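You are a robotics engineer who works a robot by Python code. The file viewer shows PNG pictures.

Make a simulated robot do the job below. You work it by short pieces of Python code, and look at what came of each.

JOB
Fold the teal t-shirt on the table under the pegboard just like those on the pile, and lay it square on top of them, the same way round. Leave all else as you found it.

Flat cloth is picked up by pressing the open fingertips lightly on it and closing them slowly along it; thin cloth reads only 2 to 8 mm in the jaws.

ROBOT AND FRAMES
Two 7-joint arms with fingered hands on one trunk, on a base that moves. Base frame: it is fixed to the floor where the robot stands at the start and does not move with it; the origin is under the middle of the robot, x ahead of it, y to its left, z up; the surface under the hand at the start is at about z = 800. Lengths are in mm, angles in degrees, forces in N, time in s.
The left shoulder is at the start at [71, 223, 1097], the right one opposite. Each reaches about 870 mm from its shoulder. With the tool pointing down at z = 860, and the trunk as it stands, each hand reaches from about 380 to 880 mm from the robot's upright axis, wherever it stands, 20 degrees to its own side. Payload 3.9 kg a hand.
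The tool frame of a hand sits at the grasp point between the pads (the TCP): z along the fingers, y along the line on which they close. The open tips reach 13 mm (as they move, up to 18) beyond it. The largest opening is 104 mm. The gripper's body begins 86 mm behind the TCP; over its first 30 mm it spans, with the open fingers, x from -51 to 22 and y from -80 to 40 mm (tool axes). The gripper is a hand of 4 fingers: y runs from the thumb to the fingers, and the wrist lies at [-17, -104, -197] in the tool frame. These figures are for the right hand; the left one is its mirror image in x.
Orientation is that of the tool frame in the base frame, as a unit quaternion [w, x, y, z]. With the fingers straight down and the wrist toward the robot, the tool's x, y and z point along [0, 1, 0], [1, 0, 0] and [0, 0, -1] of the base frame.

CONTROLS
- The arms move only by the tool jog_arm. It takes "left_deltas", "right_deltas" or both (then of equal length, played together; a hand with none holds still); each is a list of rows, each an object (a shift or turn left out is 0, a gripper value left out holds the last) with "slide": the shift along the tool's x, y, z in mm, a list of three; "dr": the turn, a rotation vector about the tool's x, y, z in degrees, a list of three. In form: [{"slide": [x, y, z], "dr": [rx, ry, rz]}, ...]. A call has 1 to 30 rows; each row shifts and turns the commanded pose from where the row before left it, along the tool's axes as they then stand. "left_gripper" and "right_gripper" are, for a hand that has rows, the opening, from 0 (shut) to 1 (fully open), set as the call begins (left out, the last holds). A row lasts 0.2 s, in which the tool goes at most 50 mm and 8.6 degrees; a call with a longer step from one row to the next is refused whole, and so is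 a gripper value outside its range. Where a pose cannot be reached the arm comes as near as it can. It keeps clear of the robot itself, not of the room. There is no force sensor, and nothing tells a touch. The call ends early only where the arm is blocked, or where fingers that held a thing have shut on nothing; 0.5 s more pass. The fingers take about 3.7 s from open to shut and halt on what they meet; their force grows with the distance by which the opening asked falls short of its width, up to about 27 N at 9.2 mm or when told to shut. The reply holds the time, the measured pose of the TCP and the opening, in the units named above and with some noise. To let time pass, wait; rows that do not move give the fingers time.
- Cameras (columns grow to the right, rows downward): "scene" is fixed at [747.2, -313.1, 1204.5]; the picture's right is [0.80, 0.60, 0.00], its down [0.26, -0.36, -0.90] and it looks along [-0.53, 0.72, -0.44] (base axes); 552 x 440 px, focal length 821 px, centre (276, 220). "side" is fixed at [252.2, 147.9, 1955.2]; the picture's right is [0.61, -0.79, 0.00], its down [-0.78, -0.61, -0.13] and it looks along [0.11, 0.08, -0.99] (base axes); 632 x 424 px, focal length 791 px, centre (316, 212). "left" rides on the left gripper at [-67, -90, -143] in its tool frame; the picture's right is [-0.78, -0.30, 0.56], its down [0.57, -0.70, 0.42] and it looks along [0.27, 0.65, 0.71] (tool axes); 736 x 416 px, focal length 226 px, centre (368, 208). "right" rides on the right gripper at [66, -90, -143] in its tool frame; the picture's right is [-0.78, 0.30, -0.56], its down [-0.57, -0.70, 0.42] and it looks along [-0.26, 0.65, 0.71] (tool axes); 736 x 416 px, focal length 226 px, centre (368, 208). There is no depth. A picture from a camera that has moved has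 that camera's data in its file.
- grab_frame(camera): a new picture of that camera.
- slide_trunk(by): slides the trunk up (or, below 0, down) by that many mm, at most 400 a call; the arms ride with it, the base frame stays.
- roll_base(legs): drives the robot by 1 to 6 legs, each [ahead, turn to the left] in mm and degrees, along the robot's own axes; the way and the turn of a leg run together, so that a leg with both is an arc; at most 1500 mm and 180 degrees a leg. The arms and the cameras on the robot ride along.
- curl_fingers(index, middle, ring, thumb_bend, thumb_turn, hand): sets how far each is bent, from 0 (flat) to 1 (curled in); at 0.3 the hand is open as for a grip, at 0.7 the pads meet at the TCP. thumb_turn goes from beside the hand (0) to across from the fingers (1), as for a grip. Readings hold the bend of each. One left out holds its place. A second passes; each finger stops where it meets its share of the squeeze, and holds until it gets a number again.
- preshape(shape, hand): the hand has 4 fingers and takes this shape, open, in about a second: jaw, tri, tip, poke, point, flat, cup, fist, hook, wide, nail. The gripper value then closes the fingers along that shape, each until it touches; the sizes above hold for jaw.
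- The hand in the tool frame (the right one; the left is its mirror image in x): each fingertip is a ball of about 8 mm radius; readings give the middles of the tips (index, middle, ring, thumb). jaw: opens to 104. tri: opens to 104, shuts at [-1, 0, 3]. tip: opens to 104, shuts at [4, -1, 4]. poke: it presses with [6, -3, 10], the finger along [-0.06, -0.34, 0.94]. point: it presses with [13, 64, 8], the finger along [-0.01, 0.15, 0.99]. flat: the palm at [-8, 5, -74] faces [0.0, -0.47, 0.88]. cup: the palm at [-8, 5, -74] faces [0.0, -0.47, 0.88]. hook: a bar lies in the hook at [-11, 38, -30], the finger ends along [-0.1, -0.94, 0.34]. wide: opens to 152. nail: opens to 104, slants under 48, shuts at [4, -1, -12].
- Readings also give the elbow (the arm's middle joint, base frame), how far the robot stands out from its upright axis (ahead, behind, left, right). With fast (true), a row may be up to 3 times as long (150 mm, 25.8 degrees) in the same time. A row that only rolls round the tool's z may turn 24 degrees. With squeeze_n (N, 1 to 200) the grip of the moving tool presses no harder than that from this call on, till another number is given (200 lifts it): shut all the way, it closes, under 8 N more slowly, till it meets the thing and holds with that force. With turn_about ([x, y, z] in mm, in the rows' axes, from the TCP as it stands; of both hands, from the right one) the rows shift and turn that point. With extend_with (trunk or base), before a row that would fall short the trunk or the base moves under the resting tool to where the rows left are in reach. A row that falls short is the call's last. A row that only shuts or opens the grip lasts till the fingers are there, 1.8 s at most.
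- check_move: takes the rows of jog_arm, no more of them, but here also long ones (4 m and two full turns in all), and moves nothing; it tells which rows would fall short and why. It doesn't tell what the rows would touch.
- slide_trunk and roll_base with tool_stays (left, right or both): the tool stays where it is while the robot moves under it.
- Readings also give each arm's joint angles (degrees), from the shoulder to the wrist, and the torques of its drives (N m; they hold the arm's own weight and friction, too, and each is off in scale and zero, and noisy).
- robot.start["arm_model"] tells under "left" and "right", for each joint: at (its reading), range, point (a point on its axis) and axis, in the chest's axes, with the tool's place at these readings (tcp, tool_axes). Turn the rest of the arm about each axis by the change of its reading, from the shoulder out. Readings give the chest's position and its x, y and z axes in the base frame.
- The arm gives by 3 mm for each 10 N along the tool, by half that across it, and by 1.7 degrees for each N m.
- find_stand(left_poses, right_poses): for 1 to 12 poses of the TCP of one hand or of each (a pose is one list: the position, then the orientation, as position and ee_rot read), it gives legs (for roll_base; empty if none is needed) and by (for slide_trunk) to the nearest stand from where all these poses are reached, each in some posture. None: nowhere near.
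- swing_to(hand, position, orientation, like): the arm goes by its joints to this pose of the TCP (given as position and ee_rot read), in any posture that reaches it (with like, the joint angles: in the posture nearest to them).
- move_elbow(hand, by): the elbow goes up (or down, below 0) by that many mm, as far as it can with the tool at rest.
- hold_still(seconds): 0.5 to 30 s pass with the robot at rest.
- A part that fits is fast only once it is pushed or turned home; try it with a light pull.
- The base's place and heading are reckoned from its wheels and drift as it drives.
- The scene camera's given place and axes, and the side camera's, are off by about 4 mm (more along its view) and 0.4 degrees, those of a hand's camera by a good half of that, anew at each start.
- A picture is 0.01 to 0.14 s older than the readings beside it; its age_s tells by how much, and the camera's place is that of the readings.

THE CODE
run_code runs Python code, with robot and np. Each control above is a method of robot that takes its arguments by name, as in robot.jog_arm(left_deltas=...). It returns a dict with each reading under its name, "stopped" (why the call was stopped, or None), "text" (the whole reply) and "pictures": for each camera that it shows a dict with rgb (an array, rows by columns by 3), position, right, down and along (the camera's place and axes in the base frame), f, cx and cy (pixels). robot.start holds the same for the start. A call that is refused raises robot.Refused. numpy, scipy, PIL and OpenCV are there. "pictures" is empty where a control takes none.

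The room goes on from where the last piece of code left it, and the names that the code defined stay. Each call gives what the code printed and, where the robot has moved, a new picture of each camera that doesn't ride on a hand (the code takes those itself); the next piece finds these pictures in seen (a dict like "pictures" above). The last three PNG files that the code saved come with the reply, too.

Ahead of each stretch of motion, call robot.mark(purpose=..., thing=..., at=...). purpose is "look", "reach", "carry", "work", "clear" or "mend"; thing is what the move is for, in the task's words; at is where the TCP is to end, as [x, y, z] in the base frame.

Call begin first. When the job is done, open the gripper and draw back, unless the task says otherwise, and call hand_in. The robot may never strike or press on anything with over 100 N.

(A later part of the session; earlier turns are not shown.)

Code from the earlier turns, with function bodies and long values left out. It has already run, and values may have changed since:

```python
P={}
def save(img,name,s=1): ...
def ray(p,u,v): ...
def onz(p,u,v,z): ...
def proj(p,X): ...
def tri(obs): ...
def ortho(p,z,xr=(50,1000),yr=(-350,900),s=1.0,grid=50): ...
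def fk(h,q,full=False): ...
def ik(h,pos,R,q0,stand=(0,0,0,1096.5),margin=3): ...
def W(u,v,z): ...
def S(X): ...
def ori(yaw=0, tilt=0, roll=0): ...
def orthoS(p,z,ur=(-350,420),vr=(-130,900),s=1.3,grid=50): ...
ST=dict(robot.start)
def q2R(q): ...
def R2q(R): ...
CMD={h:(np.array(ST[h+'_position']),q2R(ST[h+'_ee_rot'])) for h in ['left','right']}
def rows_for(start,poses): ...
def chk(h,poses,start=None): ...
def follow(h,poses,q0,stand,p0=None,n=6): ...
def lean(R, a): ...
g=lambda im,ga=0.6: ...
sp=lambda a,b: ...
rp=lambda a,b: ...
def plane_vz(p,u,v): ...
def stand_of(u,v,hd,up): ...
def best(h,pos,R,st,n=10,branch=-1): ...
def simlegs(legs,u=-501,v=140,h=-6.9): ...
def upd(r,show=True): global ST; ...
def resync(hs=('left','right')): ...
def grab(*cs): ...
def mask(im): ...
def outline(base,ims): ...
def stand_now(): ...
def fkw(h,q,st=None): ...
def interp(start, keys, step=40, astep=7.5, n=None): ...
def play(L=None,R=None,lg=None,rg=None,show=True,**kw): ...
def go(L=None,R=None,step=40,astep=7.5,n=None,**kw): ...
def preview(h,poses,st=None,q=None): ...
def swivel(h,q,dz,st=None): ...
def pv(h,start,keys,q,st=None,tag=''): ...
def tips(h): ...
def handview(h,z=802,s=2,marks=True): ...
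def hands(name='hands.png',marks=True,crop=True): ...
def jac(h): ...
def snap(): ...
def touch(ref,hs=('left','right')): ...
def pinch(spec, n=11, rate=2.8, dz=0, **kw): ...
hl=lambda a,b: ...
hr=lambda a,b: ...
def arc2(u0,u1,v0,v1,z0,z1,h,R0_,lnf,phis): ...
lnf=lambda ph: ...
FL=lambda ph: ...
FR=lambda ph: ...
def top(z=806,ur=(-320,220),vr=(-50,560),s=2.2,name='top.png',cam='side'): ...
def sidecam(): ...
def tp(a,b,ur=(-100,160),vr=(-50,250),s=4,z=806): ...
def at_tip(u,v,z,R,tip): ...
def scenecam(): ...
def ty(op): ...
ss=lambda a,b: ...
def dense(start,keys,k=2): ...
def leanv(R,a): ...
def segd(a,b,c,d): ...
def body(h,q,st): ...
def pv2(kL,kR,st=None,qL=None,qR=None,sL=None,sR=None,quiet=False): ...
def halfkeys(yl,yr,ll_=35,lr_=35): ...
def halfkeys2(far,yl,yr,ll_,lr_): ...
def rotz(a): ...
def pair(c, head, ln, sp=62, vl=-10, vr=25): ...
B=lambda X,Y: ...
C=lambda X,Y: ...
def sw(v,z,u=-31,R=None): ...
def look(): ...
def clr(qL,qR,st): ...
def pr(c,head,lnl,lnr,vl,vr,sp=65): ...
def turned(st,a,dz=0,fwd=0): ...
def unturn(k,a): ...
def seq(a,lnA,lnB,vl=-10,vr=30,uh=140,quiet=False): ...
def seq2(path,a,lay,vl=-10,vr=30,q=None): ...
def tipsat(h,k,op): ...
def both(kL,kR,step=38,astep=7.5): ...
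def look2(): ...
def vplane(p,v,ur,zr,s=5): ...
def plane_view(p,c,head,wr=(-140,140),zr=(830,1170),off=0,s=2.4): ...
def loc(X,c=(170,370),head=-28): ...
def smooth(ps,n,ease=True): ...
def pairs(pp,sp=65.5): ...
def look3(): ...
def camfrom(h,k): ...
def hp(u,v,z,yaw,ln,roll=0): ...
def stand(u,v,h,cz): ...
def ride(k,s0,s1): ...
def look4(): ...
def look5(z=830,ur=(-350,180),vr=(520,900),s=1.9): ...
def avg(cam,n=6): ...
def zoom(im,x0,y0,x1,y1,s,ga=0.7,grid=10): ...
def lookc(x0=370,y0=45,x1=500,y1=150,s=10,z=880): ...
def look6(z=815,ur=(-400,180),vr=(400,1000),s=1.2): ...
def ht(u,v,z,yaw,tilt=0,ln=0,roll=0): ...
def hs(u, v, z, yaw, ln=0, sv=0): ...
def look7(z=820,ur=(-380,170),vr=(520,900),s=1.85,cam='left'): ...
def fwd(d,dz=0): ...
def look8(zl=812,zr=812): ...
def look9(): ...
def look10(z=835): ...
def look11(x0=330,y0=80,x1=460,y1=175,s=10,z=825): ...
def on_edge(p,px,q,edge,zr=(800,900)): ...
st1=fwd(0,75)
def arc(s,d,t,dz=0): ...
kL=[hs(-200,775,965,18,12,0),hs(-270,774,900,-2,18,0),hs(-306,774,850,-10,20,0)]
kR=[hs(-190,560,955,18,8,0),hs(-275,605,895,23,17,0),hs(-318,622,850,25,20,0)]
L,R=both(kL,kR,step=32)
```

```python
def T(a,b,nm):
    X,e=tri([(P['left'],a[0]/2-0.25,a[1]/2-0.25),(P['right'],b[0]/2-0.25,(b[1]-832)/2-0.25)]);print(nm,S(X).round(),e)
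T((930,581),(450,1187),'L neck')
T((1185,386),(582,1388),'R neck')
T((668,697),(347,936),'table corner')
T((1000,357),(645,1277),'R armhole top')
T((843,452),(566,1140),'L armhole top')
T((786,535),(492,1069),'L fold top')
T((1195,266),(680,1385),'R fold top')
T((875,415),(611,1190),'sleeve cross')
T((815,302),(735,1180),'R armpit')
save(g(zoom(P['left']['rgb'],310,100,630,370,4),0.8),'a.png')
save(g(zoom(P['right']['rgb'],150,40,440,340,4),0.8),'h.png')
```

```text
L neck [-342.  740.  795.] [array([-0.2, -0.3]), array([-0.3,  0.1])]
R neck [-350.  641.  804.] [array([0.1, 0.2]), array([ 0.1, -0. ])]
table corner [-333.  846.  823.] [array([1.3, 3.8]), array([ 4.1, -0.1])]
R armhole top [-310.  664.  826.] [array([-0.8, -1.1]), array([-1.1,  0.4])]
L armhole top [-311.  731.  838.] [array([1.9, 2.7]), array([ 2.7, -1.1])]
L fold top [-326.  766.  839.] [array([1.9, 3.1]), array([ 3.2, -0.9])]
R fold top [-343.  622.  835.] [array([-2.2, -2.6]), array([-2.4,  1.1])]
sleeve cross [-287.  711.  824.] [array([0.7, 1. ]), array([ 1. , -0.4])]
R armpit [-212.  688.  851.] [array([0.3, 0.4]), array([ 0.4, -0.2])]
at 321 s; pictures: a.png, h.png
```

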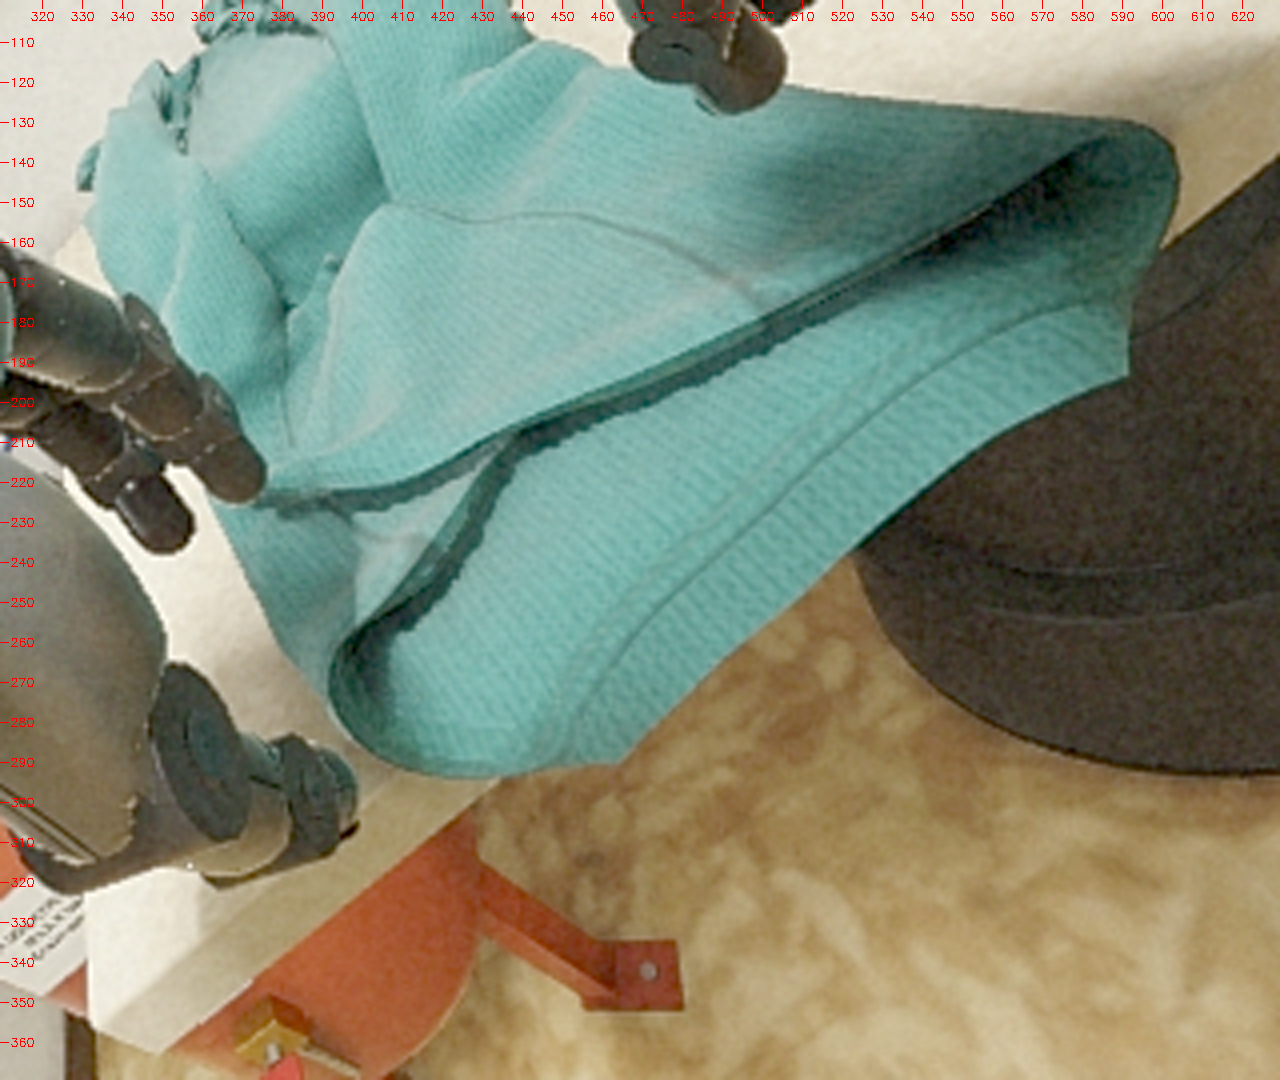

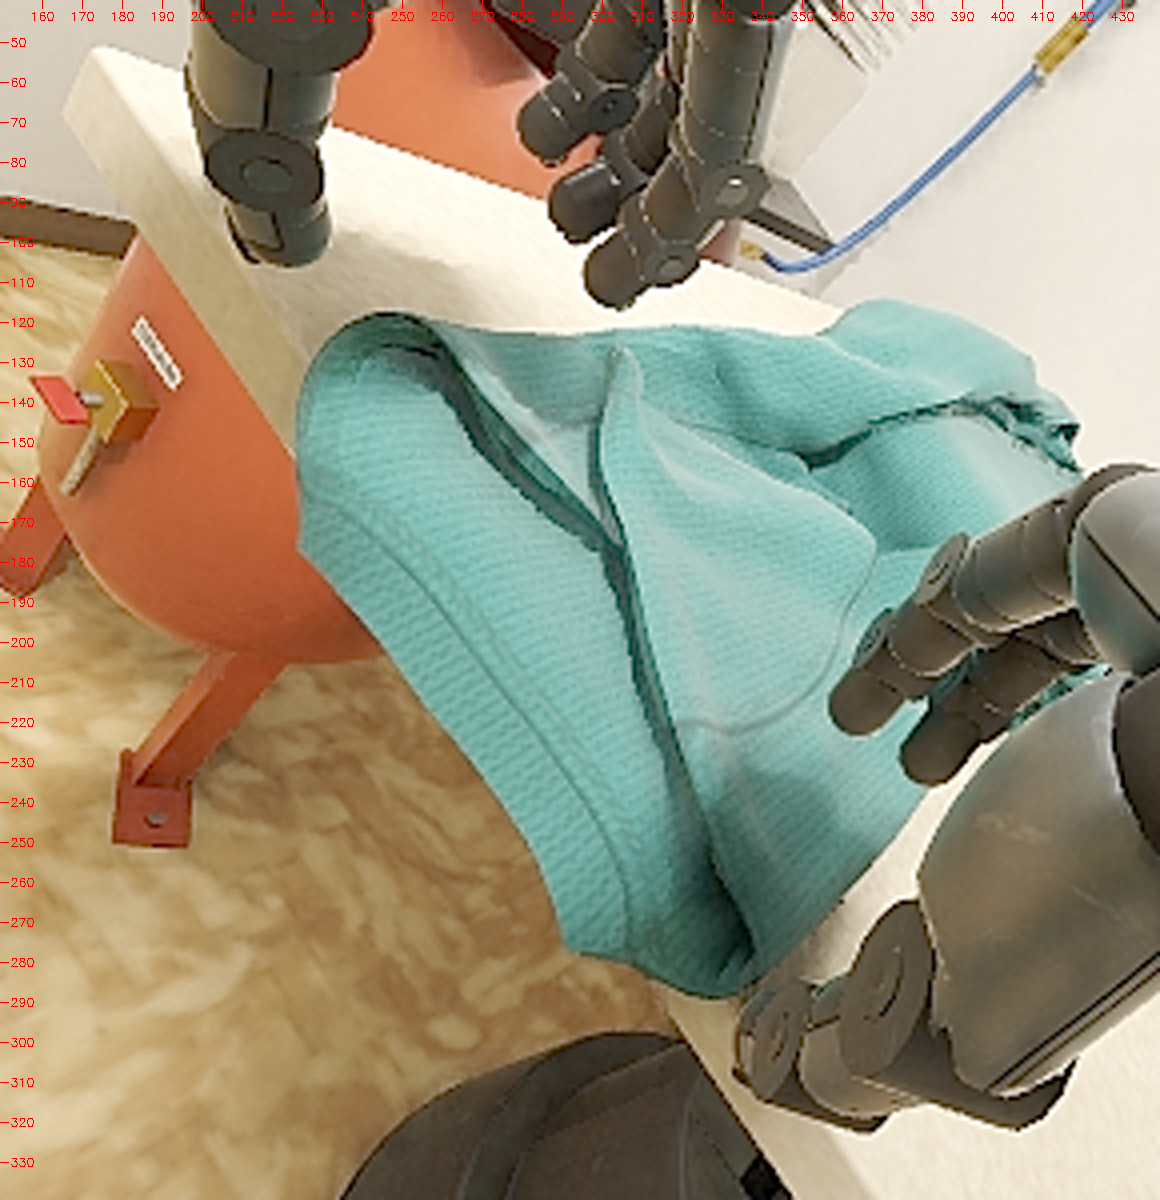

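```python
def fp(F,op,yaw,ln,sv):
    R=hs(0,0,0,yaw,ln,sv)[1];return at_tip(*F,R,(0,ty(op),4))
def thumb(k,op):return S(k[0]+k[1]@np.array([0,-ty(op)-0.5,3]))
FL=np.array([-278,757,812.5]);FR=np.array([-290,637,812.5])
yl,yr,sl,sr=0,13,7,-7
A0=(fp(FL+[0,0,22],58,yl,18,sl),fp(FR+[0,0,22],58,yr,18,sr))
A=(fp(FL,58,yl,18,sl),fp(FR,58,yr,18,sr))
B=(fp(FL,38,yl,19,sl),fp(FR,30,yr,22,sr))
C=(fp(FL,38,yl,3,sl),fp(FR,30,yr,3,sr))
D=(fp(FL,0,yl,3,sl),fp(FR,0,yr,3,sr))
for k,o in((A0,(58,58)),(A,(58,58)),(B,(38,30)),(C,(38,30)),(D,(0,0))):print(thumb(k[0],o[0]).round(),thumb(k[1],o[1]).round())
ks=[A0,A,B,C,D,(hs(-275,757,880,yl,3,sl),hs(-280,637,880,yr,3,sr)),(hs(-170,757,925,yl,-5,sl),hs(-175,637,925,yr,-5,sr))]
q0=pv2([k[0] for k in ks],[k[1] for k in ks])
st2=arc(stand_now(),140,-2.5)
pv2([hs(20,757,925,yl,-15,sl),hs(75,757,900,yl,-25,sl),hs(150,757,890,yl,-10,sl)],[hs(15,637,925,yr,-15,sr),hs(70,637,900,yr,-25,sr),hs(150,637,890,yr,-10,sr)],st2,*q0);
```

```text
[-349.  754.  813.] [-359.  623.  811.]
[-349.  754.  791.] [-359.  623.  789.]
[-329.  755.  796.] [-332.  629.  796.]
[-332.  757.  811.] [-335.  627.  810.]
[-294.  757.  813.] [-306.  633.  812.]
[-314.  756.  827.] [-325.  630.  826.] err 0 0 marg (24, 4) (18, 6) clear 9 elL [-678. 1014. 1142.] elR [-317.  288. 1091.] minv 288
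[-314.  756.  805.] [-325.  630.  804.] err 0 0 marg (28, 4) (20, 6) clear 9 elL [-678. 1007. 1129.] elR [-322.  291. 1084.] minv 291
[-305.  756.  808.] [-312.  632.  807.] err 0 0 marg (29, 4) (19, 6) clear 8 elL [-675. 1006. 1126.] elR [-322.  298. 1084.] minv 298
[-305.  757.  815.] [-312.  632.  815.] err 0 0 marg (20, 4) (28, 4) clear 10 elL [-626. 1027. 1159.] elR [-303.  263. 1115.] minv 263
[-286.  757.  816.] [-298.  635.  816.] err 0 0 marg (22, 4) (29, 4) clear 13 elL [-613. 1025. 1156.] elR [-300.  264. 1120.] minv 264
[-275.  757.  880.] [-280.  637.  880.] err 0 0 marg (11, 4) (19, 4) clear 8 elL [-605. 1038. 1194.] elR [-284.  253. 1151.] minv 253
[-170.  757.  925.] [-175.  637.  925.] err 0 0 marg (22, 4) (25, 4) clear 9 elL [-514. 1022. 1210.] elR [-267.  234. 1210.] minv 234
[ 20. 757. 925.] [ 15. 637. 925.] err 0 0 marg (36, 4) (36, 4) clear 12 elL [-304. 1009. 1211.] elR [-134.  249. 1228.] minv 242
[ 75. 757. 900.] [ 70. 637. 900.] err 0 0 marg (51, 6) (59, 4) clear 14 elL [-247.  949. 1198.] elR [-125.  292. 1216.] minv 267
[150. 757. 890.] [150. 637. 890.] err 0 0 marg (60, 2) (55, 2) clear 11 elL [-237.  925. 1183.] elR [-125.  314. 1204.] minv 298
at 321 s; pictures: none, as the robot has not moved
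```

```python
for yl,yr,sl,sr in[(0,13,7,-7),(0,18,8,-8),(-4,18,7,-7),(0,18,10,-10),(0,22,8,-6),(-5,20,5,-5),(0,13,11,-11)]:
    st=stand_now();out=[]
    qL=np.array(ST['left_joint angles']);qR=np.array(ST['right_joint angles'])
    for a,b in[(fp(FL,58,yl,18,sl),fp(FR,58,yr,18,sr)),(fp(FL,38,yl,19,sl),fp(FR,30,yr,22,sr)),(fp(FL,0,yl,3,sl),fp(FR,0,yr,3,sr))]:
        qL,qR=pv2([a],[b],st,qL,qR,quiet=True)
        bl,br=body('left',qL,st),body('right',qR,st)
        d=[(segd(s[0],s[1],t[0],t[1])-s[2]-t[2],i,j) for i,s in enumerate(bl) for j,t in enumerate(br)]
        out.append([(round(x[0]),x[1],x[2]) for x in sorted(d)[:2]])
    print(yl,yr,sl,sr,out)
```

```text
0 13 7 -7 [[(9, 3, 3), (47, 3, 1)], [(8, 3, 3), (43, 3, 1)], [(13, 3, 3), (50, 3, 1)]]
0 18 8 -8 [[(25, 3, 3), (60, 3, 1)], [(22, 3, 3), (54, 3, 1)], [(28, 3, 3), (62, 3, 1)]]
-4 18 7 -7 [[(28, 3, 3), (65, 3, 1)], [(24, 3, 3), (59, 3, 1)], [(28, 3, 3), (64, 3, 1)]]
0 18 10 -10 [[(32, 3, 3), (67, 3, 1)], [(29, 3, 3), (62, 3, 1)], [(37, 3, 3), (72, 3, 1)]]
0 22 8 -6 [[(31, 3, 3), (63, 3, 1)], [(29, 3, 3), (57, 3, 1)], [(31, 3, 3), (62, 3, 1)]]
-5 20 5 -5 [[(28, 3, 3), (64, 3, 1)], [(24, 3, 3), (57, 3, 1)], [(24, 3, 3), (58, 3, 1)]]
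0 13 11 -11 [[(23, 3, 3), (62, 3, 1)], [(21, 3, 3), (58, 3, 1)], [(32, 3, 3), (71, 3, 1)]]
at 321 s; pictures: none, as the robot has not moved
```

```python
yl,yr,sl,sr=-3,19,8,-8
FL=np.array([-278,756,812.5]);FR=np.array([-290,640,812.5])
A0=(fp(FL+[0,0,22],58,yl,18,sl),fp(FR+[0,0,22],58,yr,18,sr))
A=(fp(FL+[0,0,1],58,yl,18,sl),fp(FR+[0,0,1],58,yr,18,sr))
pv2([A0[0],A[0]],[A0[1],A[1]])
ref=snap()
L,R=both([A0[0],A[0]],[A0[1],A[1]],step=11,astep=4)
play(L,R,lg=0.57,rg=0.56,show=False)
touch(ref)
def lookh(z=808):
    grab('scene','left','right','side')
    save(g(zoom(P['scene']['rgb'],200,60,430,200,6),0.6),'a.png')
    save(g(np.vstack([handview('left',marks=False),handview('right',marks=False)]),0.8),'h.png')
    for h in('left','right'):print(h,[S(t).round().tolist() for t in tips(h)])
lookh()
```

```text
[-314.  757.  827.] [-324.  629.  826.] err 0 0 marg (25, 4) (22, 6) clear 28 elL [-678. 1017. 1147.] elR [-308.  282. 1103.] minv 282
[-314.  757.  806.] [-324.  629.  805.] err 0 0 marg (29, 4) (24, 6) clear 28 elL [-679. 1010. 1134.] elR [-313.  286. 1096.] minv 286
left cmd z 805.8 meas [-314.   756.2  806.2] F [-2.7  2.4  3.9] open 58.5 bend [0.48, 0.47, 0.47, 0.48, 1.0] tipz [2.9, 4.0, 0.6, 3.0]
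right cmd z 805.0 meas [-325.2  629.3  806.5] F [ 0.7 -4.6  6.8] open 57.4 bend [0.48, 0.48, 0.48, 0.48, 1.0] tipz [3.8, 4.1, -0.5, 3.2]
left [[-278.0, 745.0, 816.0], [-277.0, 767.0, 813.0], [-277.0, 789.0, 813.0], [-349.0, 756.0, 791.0]]
right [[-295.0, 650.0, 815.0], [-288.0, 629.0, 814.0], [-282.0, 609.0, 818.0], [-359.0, 619.0, 791.0]]
at 323 s; pictures: scene, side, a.png, h.png
```

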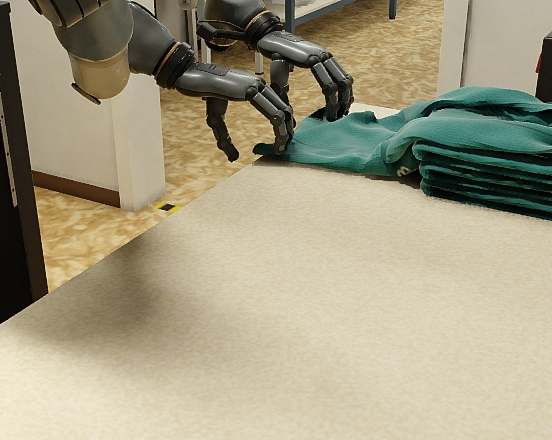

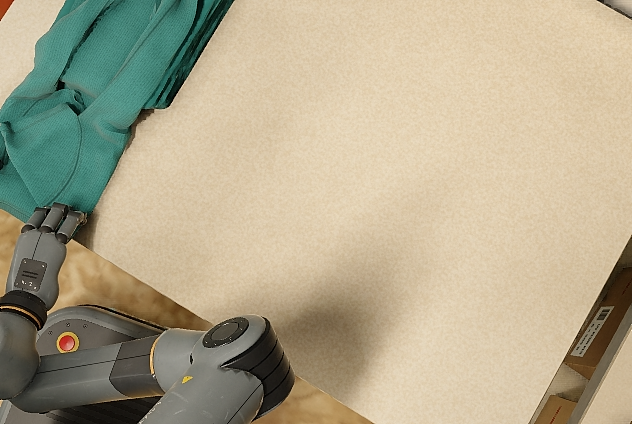

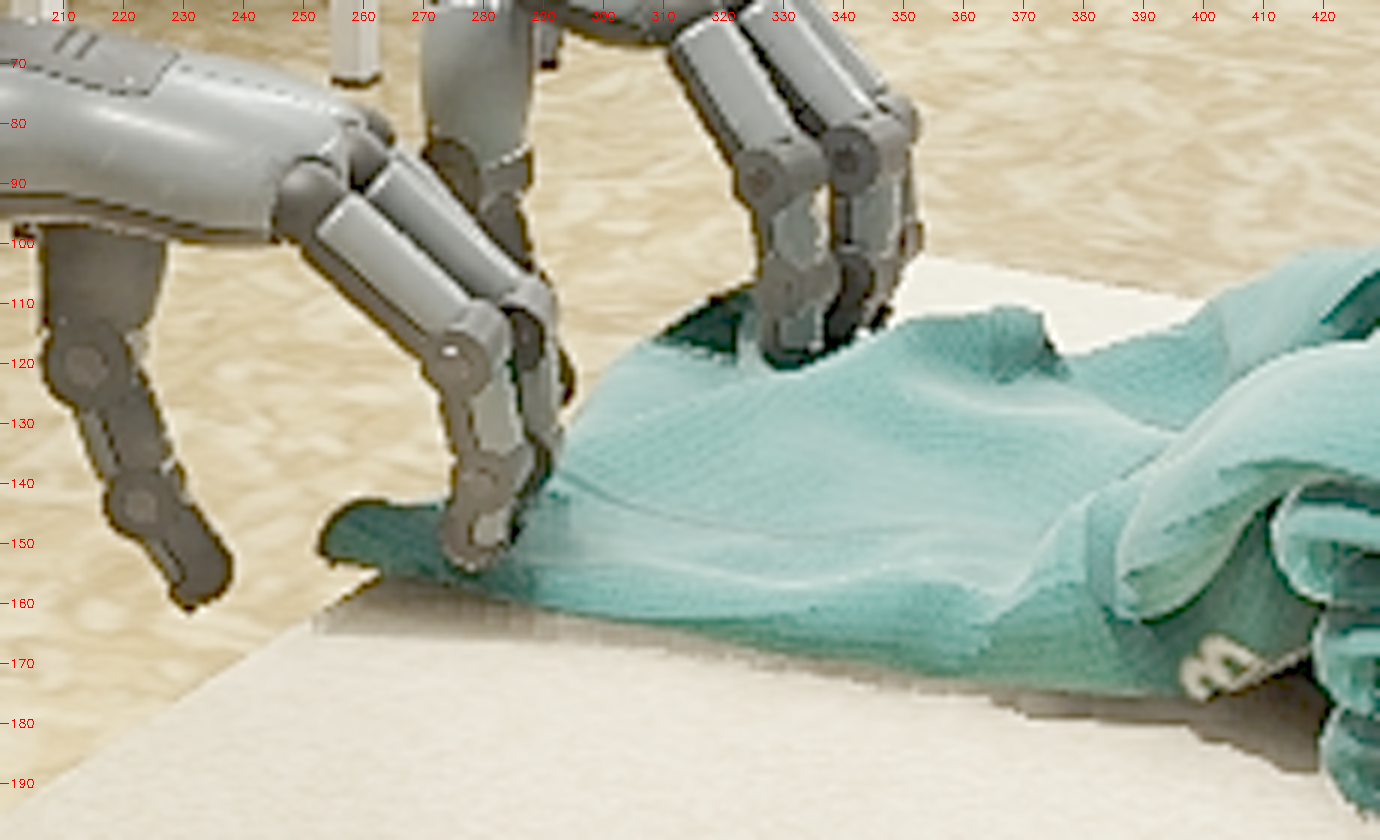

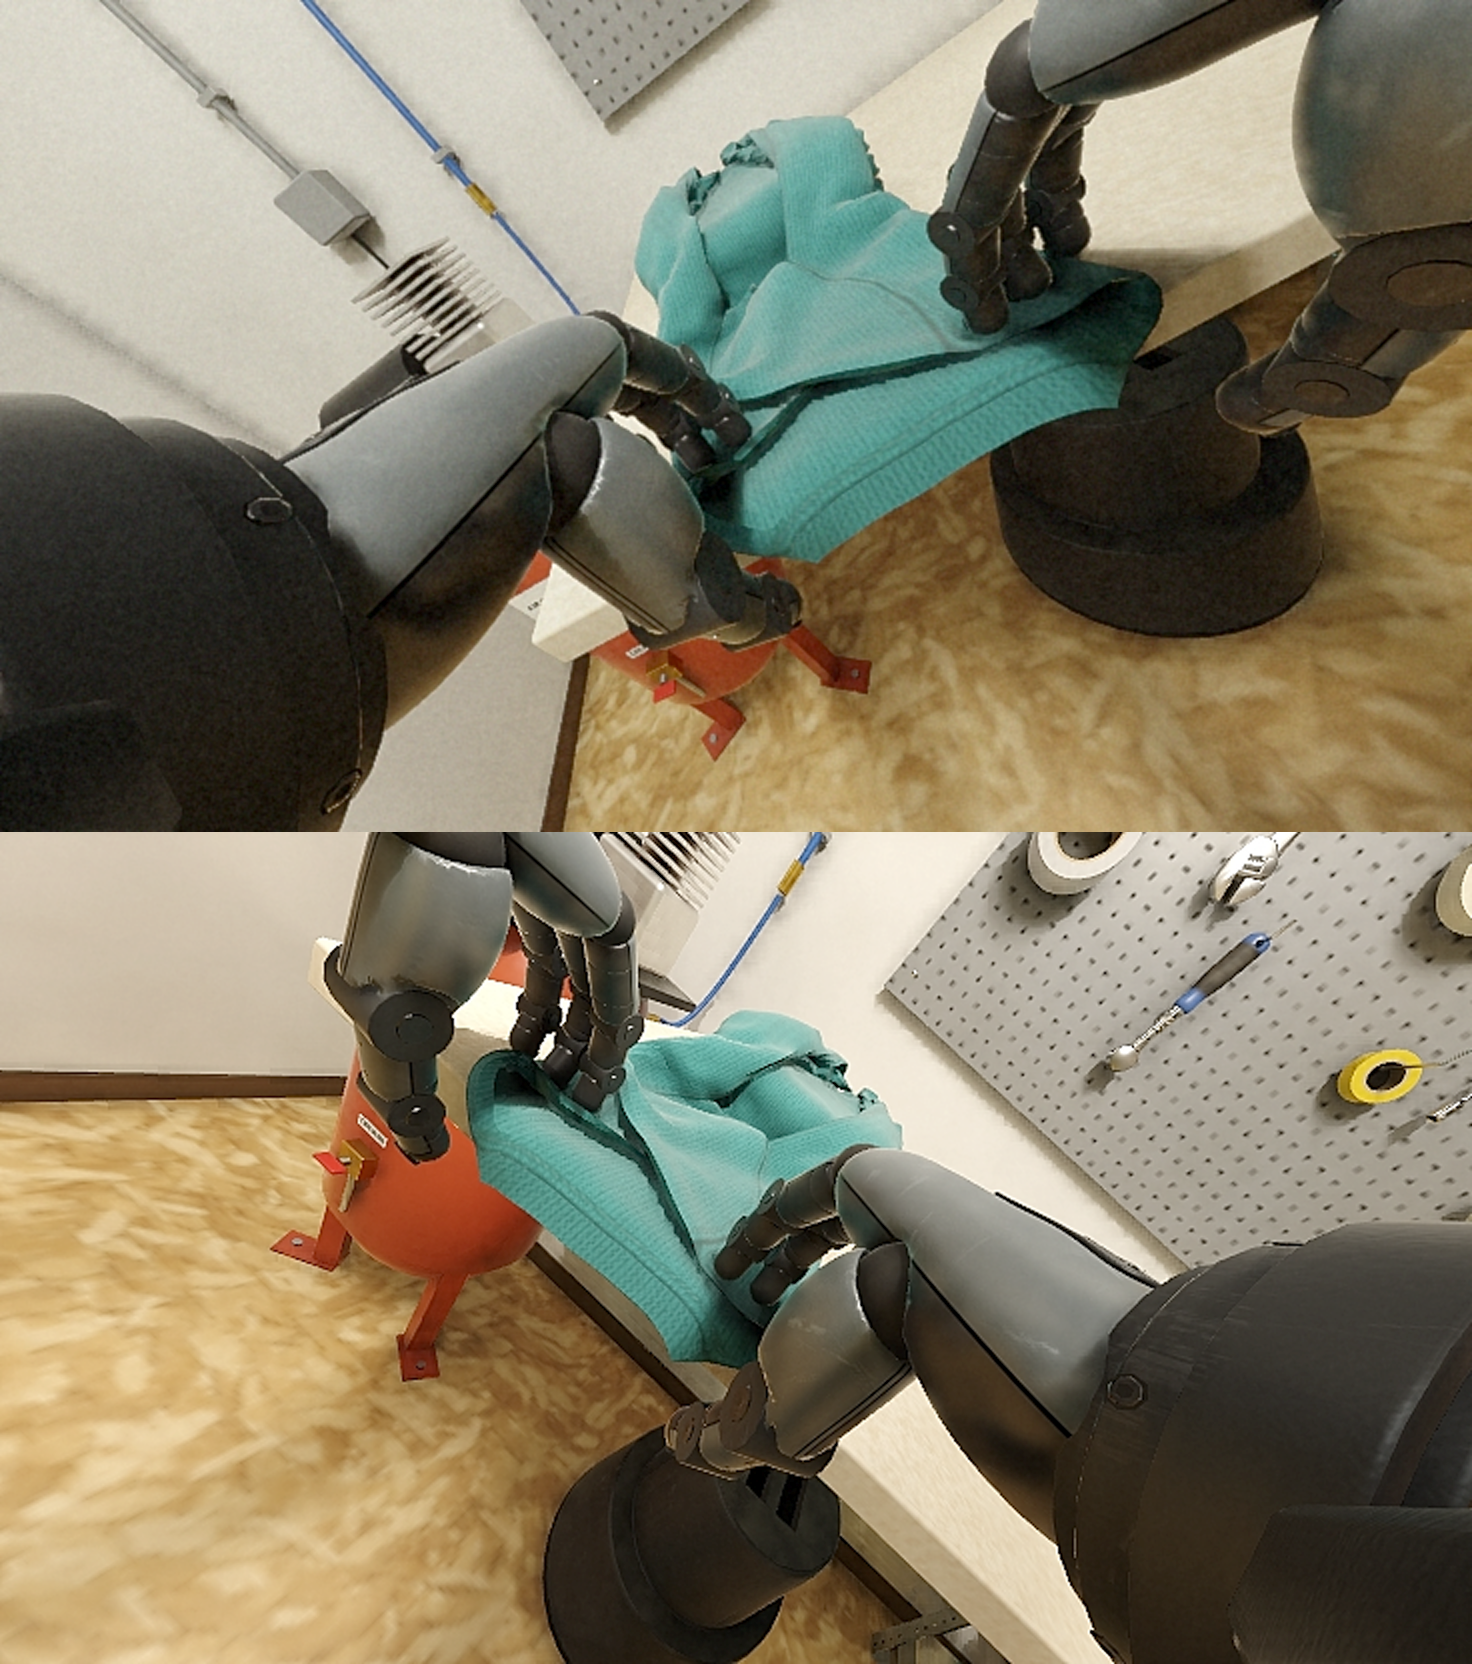

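```python
robot.mark(purpose='work',thing='shoulder edge of the teal t-shirt',at=W(-292,697,816).tolist())
FL1=FL+[0,0,1];FR1=FR+[0,0,1]
L=[];R=[]
for i in range(1,6):
    ol=max(38,58.5-5.6*i);orr=max(30,57.4-5.6*i)
    L.append(fp(FL1,ol,yl,18+min(1,i/4)*2,sl));R.append(fp(FR1,orr,yr,18+i/5*5,sr))
for f in (0.15,0.45,0.78,1):
    L.append(fp(FL1,38,yl,20-17*f,sl));R.append(fp(FR1,30,yr,23-20*f,sr))
r=play(L,R,lg=38/104,rg=30/104,show=False)
print(r['stopped']);touch(ref)
lookh()
```

```text
None
left cmd z 815.9 meas [-304.7  756.7  816.7] F [-6.8  1.5  4.9] open 28.6 bend [0.59, 0.6, 0.63, 0.59, 1.0] tipz [4.2, 3.2, 1.1, 3.1]
right cmd z 815.3 meas [-312.5  631.9  816.9] F [-1.  -3.1  2.9] open 22.4 bend [0.62, 0.61, 0.65, 0.62, 1.0] tipz [4.3, 3.9, 1.0, 2.9]
left [[-283.0, 746.0, 815.0], [-283.0, 766.0, 813.0], [-287.0, 786.0, 812.0], [-328.0, 756.0, 812.0]]
right [[-297.0, 646.0, 815.0], [-290.0, 629.0, 814.0], [-290.0, 608.0, 814.0], [-331.0, 626.0, 812.0]]
at 325 s; pictures: scene, side, a.png, h.png
```

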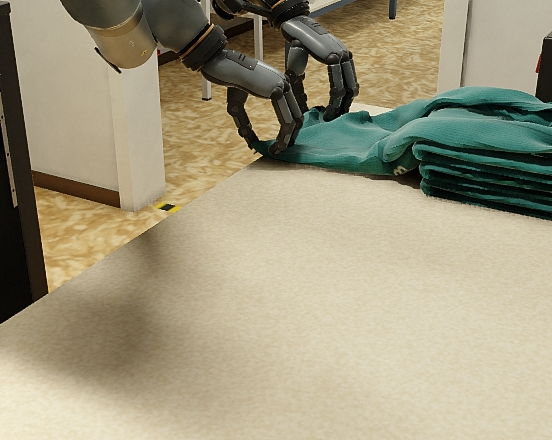

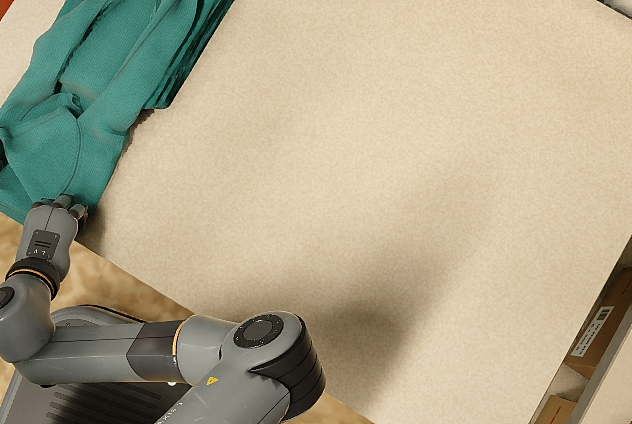

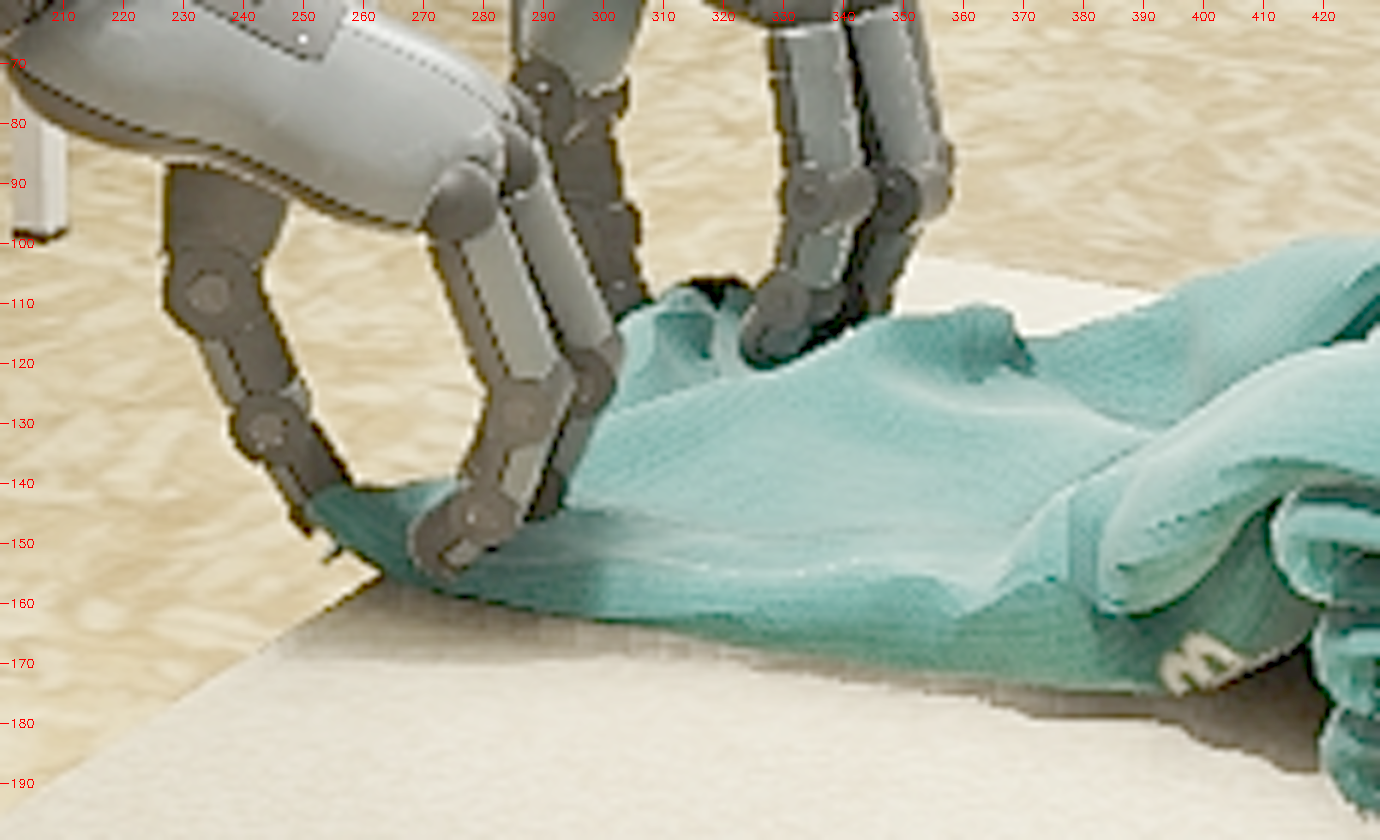

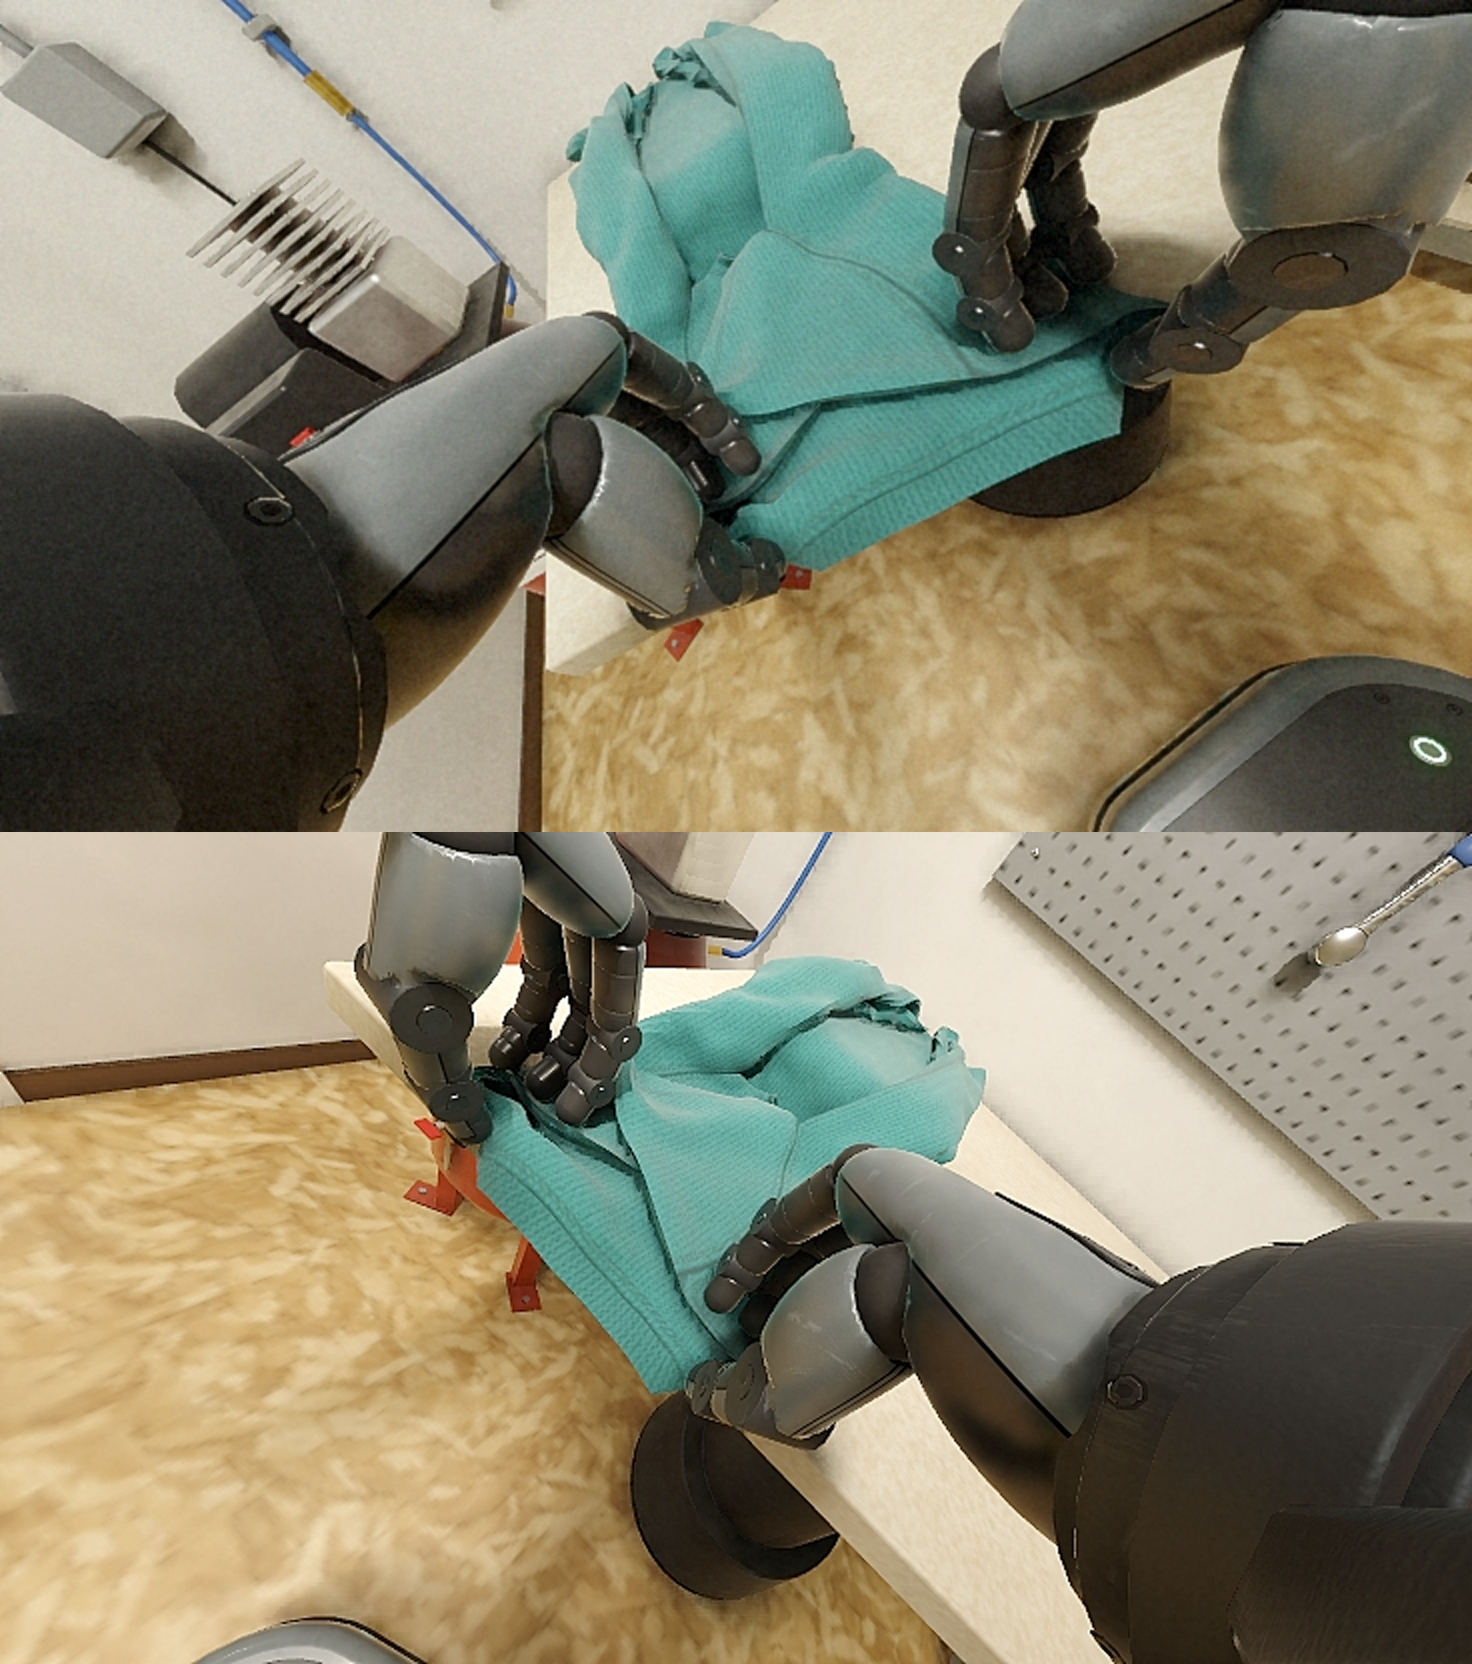

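```python
l=avg('left',5).astype(np.uint8);r=avg('right',5).astype(np.uint8)
save(g(zoom(l,470,110,630,240,8),0.5),'a.png')
save(g(zoom(r,190,90,340,210,8),0.6),'h.png')
s=avg('scene',6).astype(np.uint8)
save(g(zoom(s,230,95,340,170,12),0.5),'o.png')
```

```text
at 325 s; pictures: a.png, h.png, o.png
```

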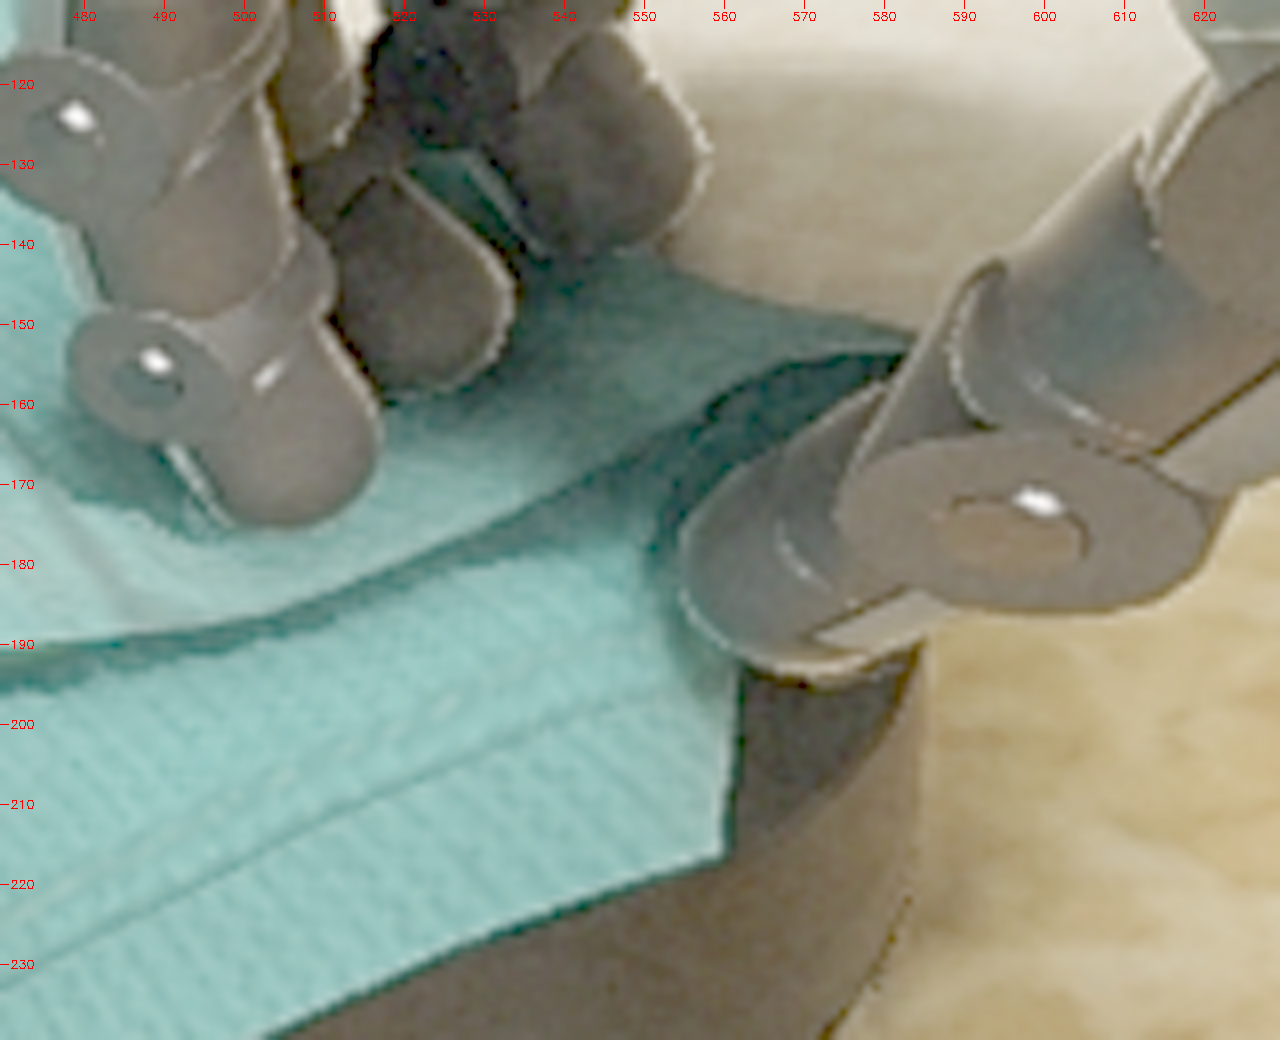

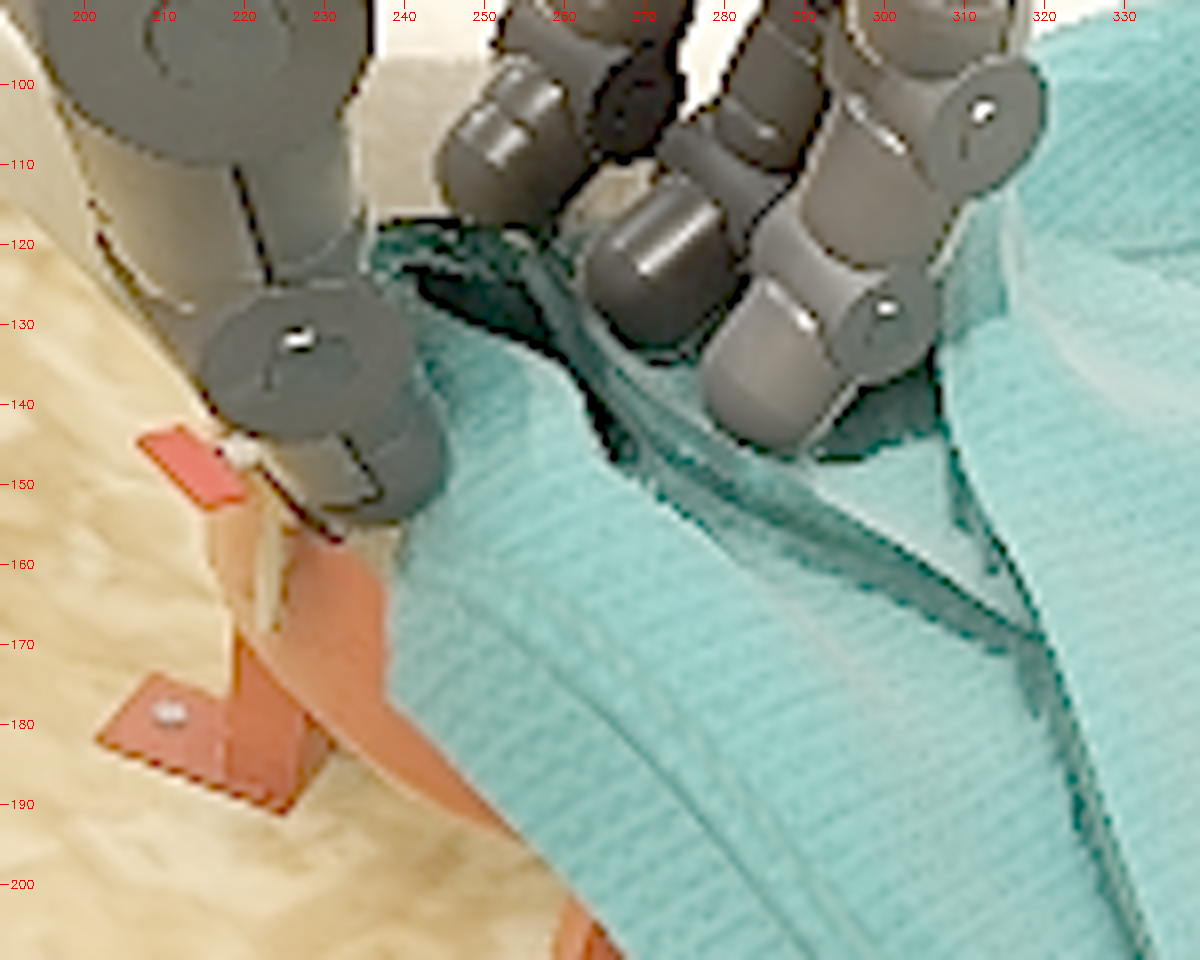

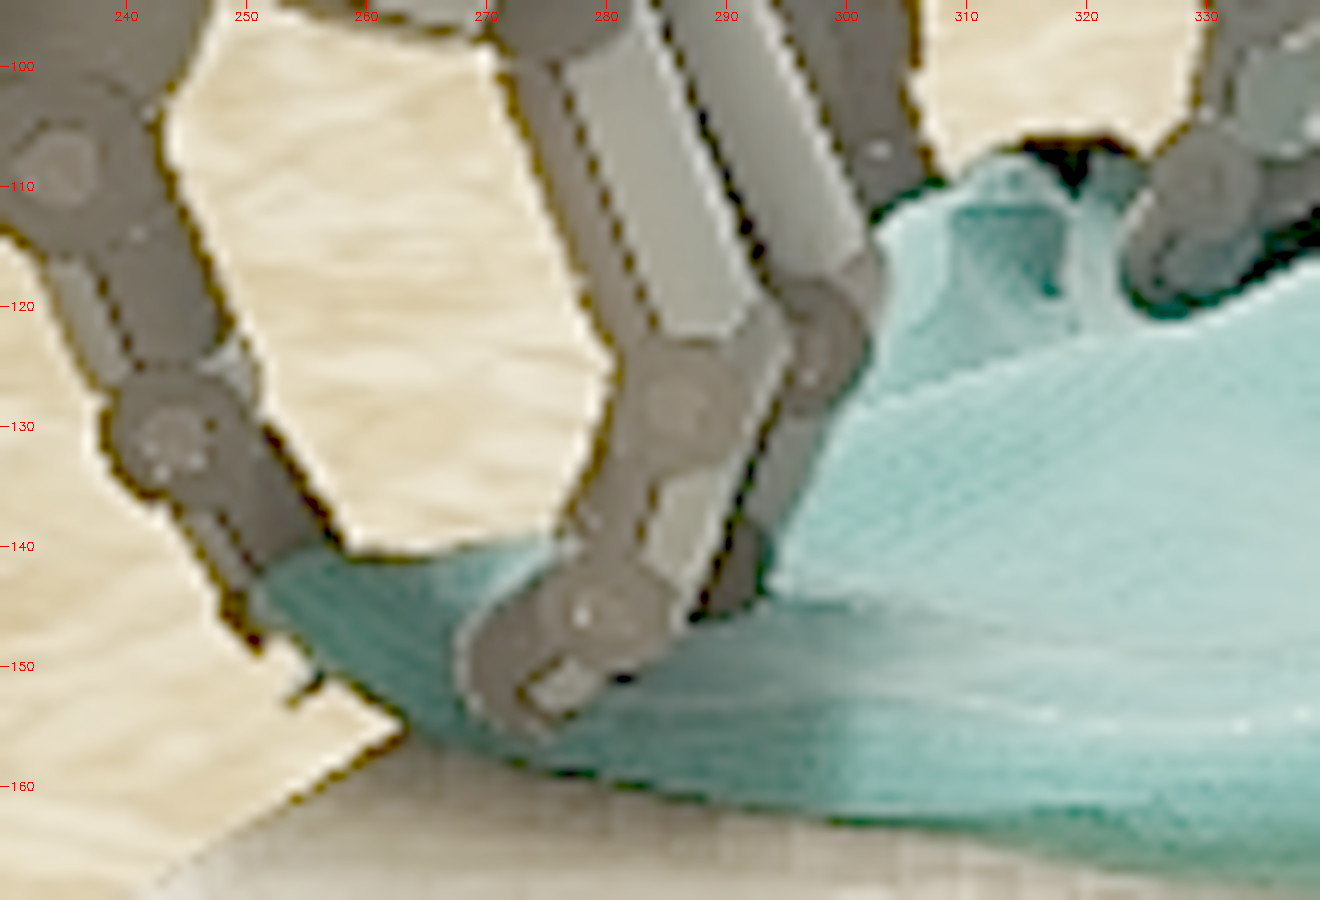

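```python
FR2=FR1+[-2,-1,0];FL2=FL1+[-4,0,0]
R=[fp(FR2,min(45,22.4+5.6*i),yr,3+10*max(0,(i-2)/3),sr) for i in range(1,6)]
r=play(None,R,rg=45/104,show=False);print(r['stopped'],ST['right_opening'])
grab('scene','left','right')
save(g(zoom(P['scene']['rgb'],220,95,340,175,11),0.5),'o.png')
save(g(zoom(P['left']['rgb'],470,110,660,250,7),0.5),'a.png')
print([S(t).round().tolist() for t in tips('right')])
```

```text
None 43.7
[[-297.0, 649.0, 816.0], [-290.0, 628.0, 815.0], [-285.0, 608.0, 816.0], [-350.0, 621.0, 800.0]]
at 326 s; pictures: scene, side, o.png, a.png
```

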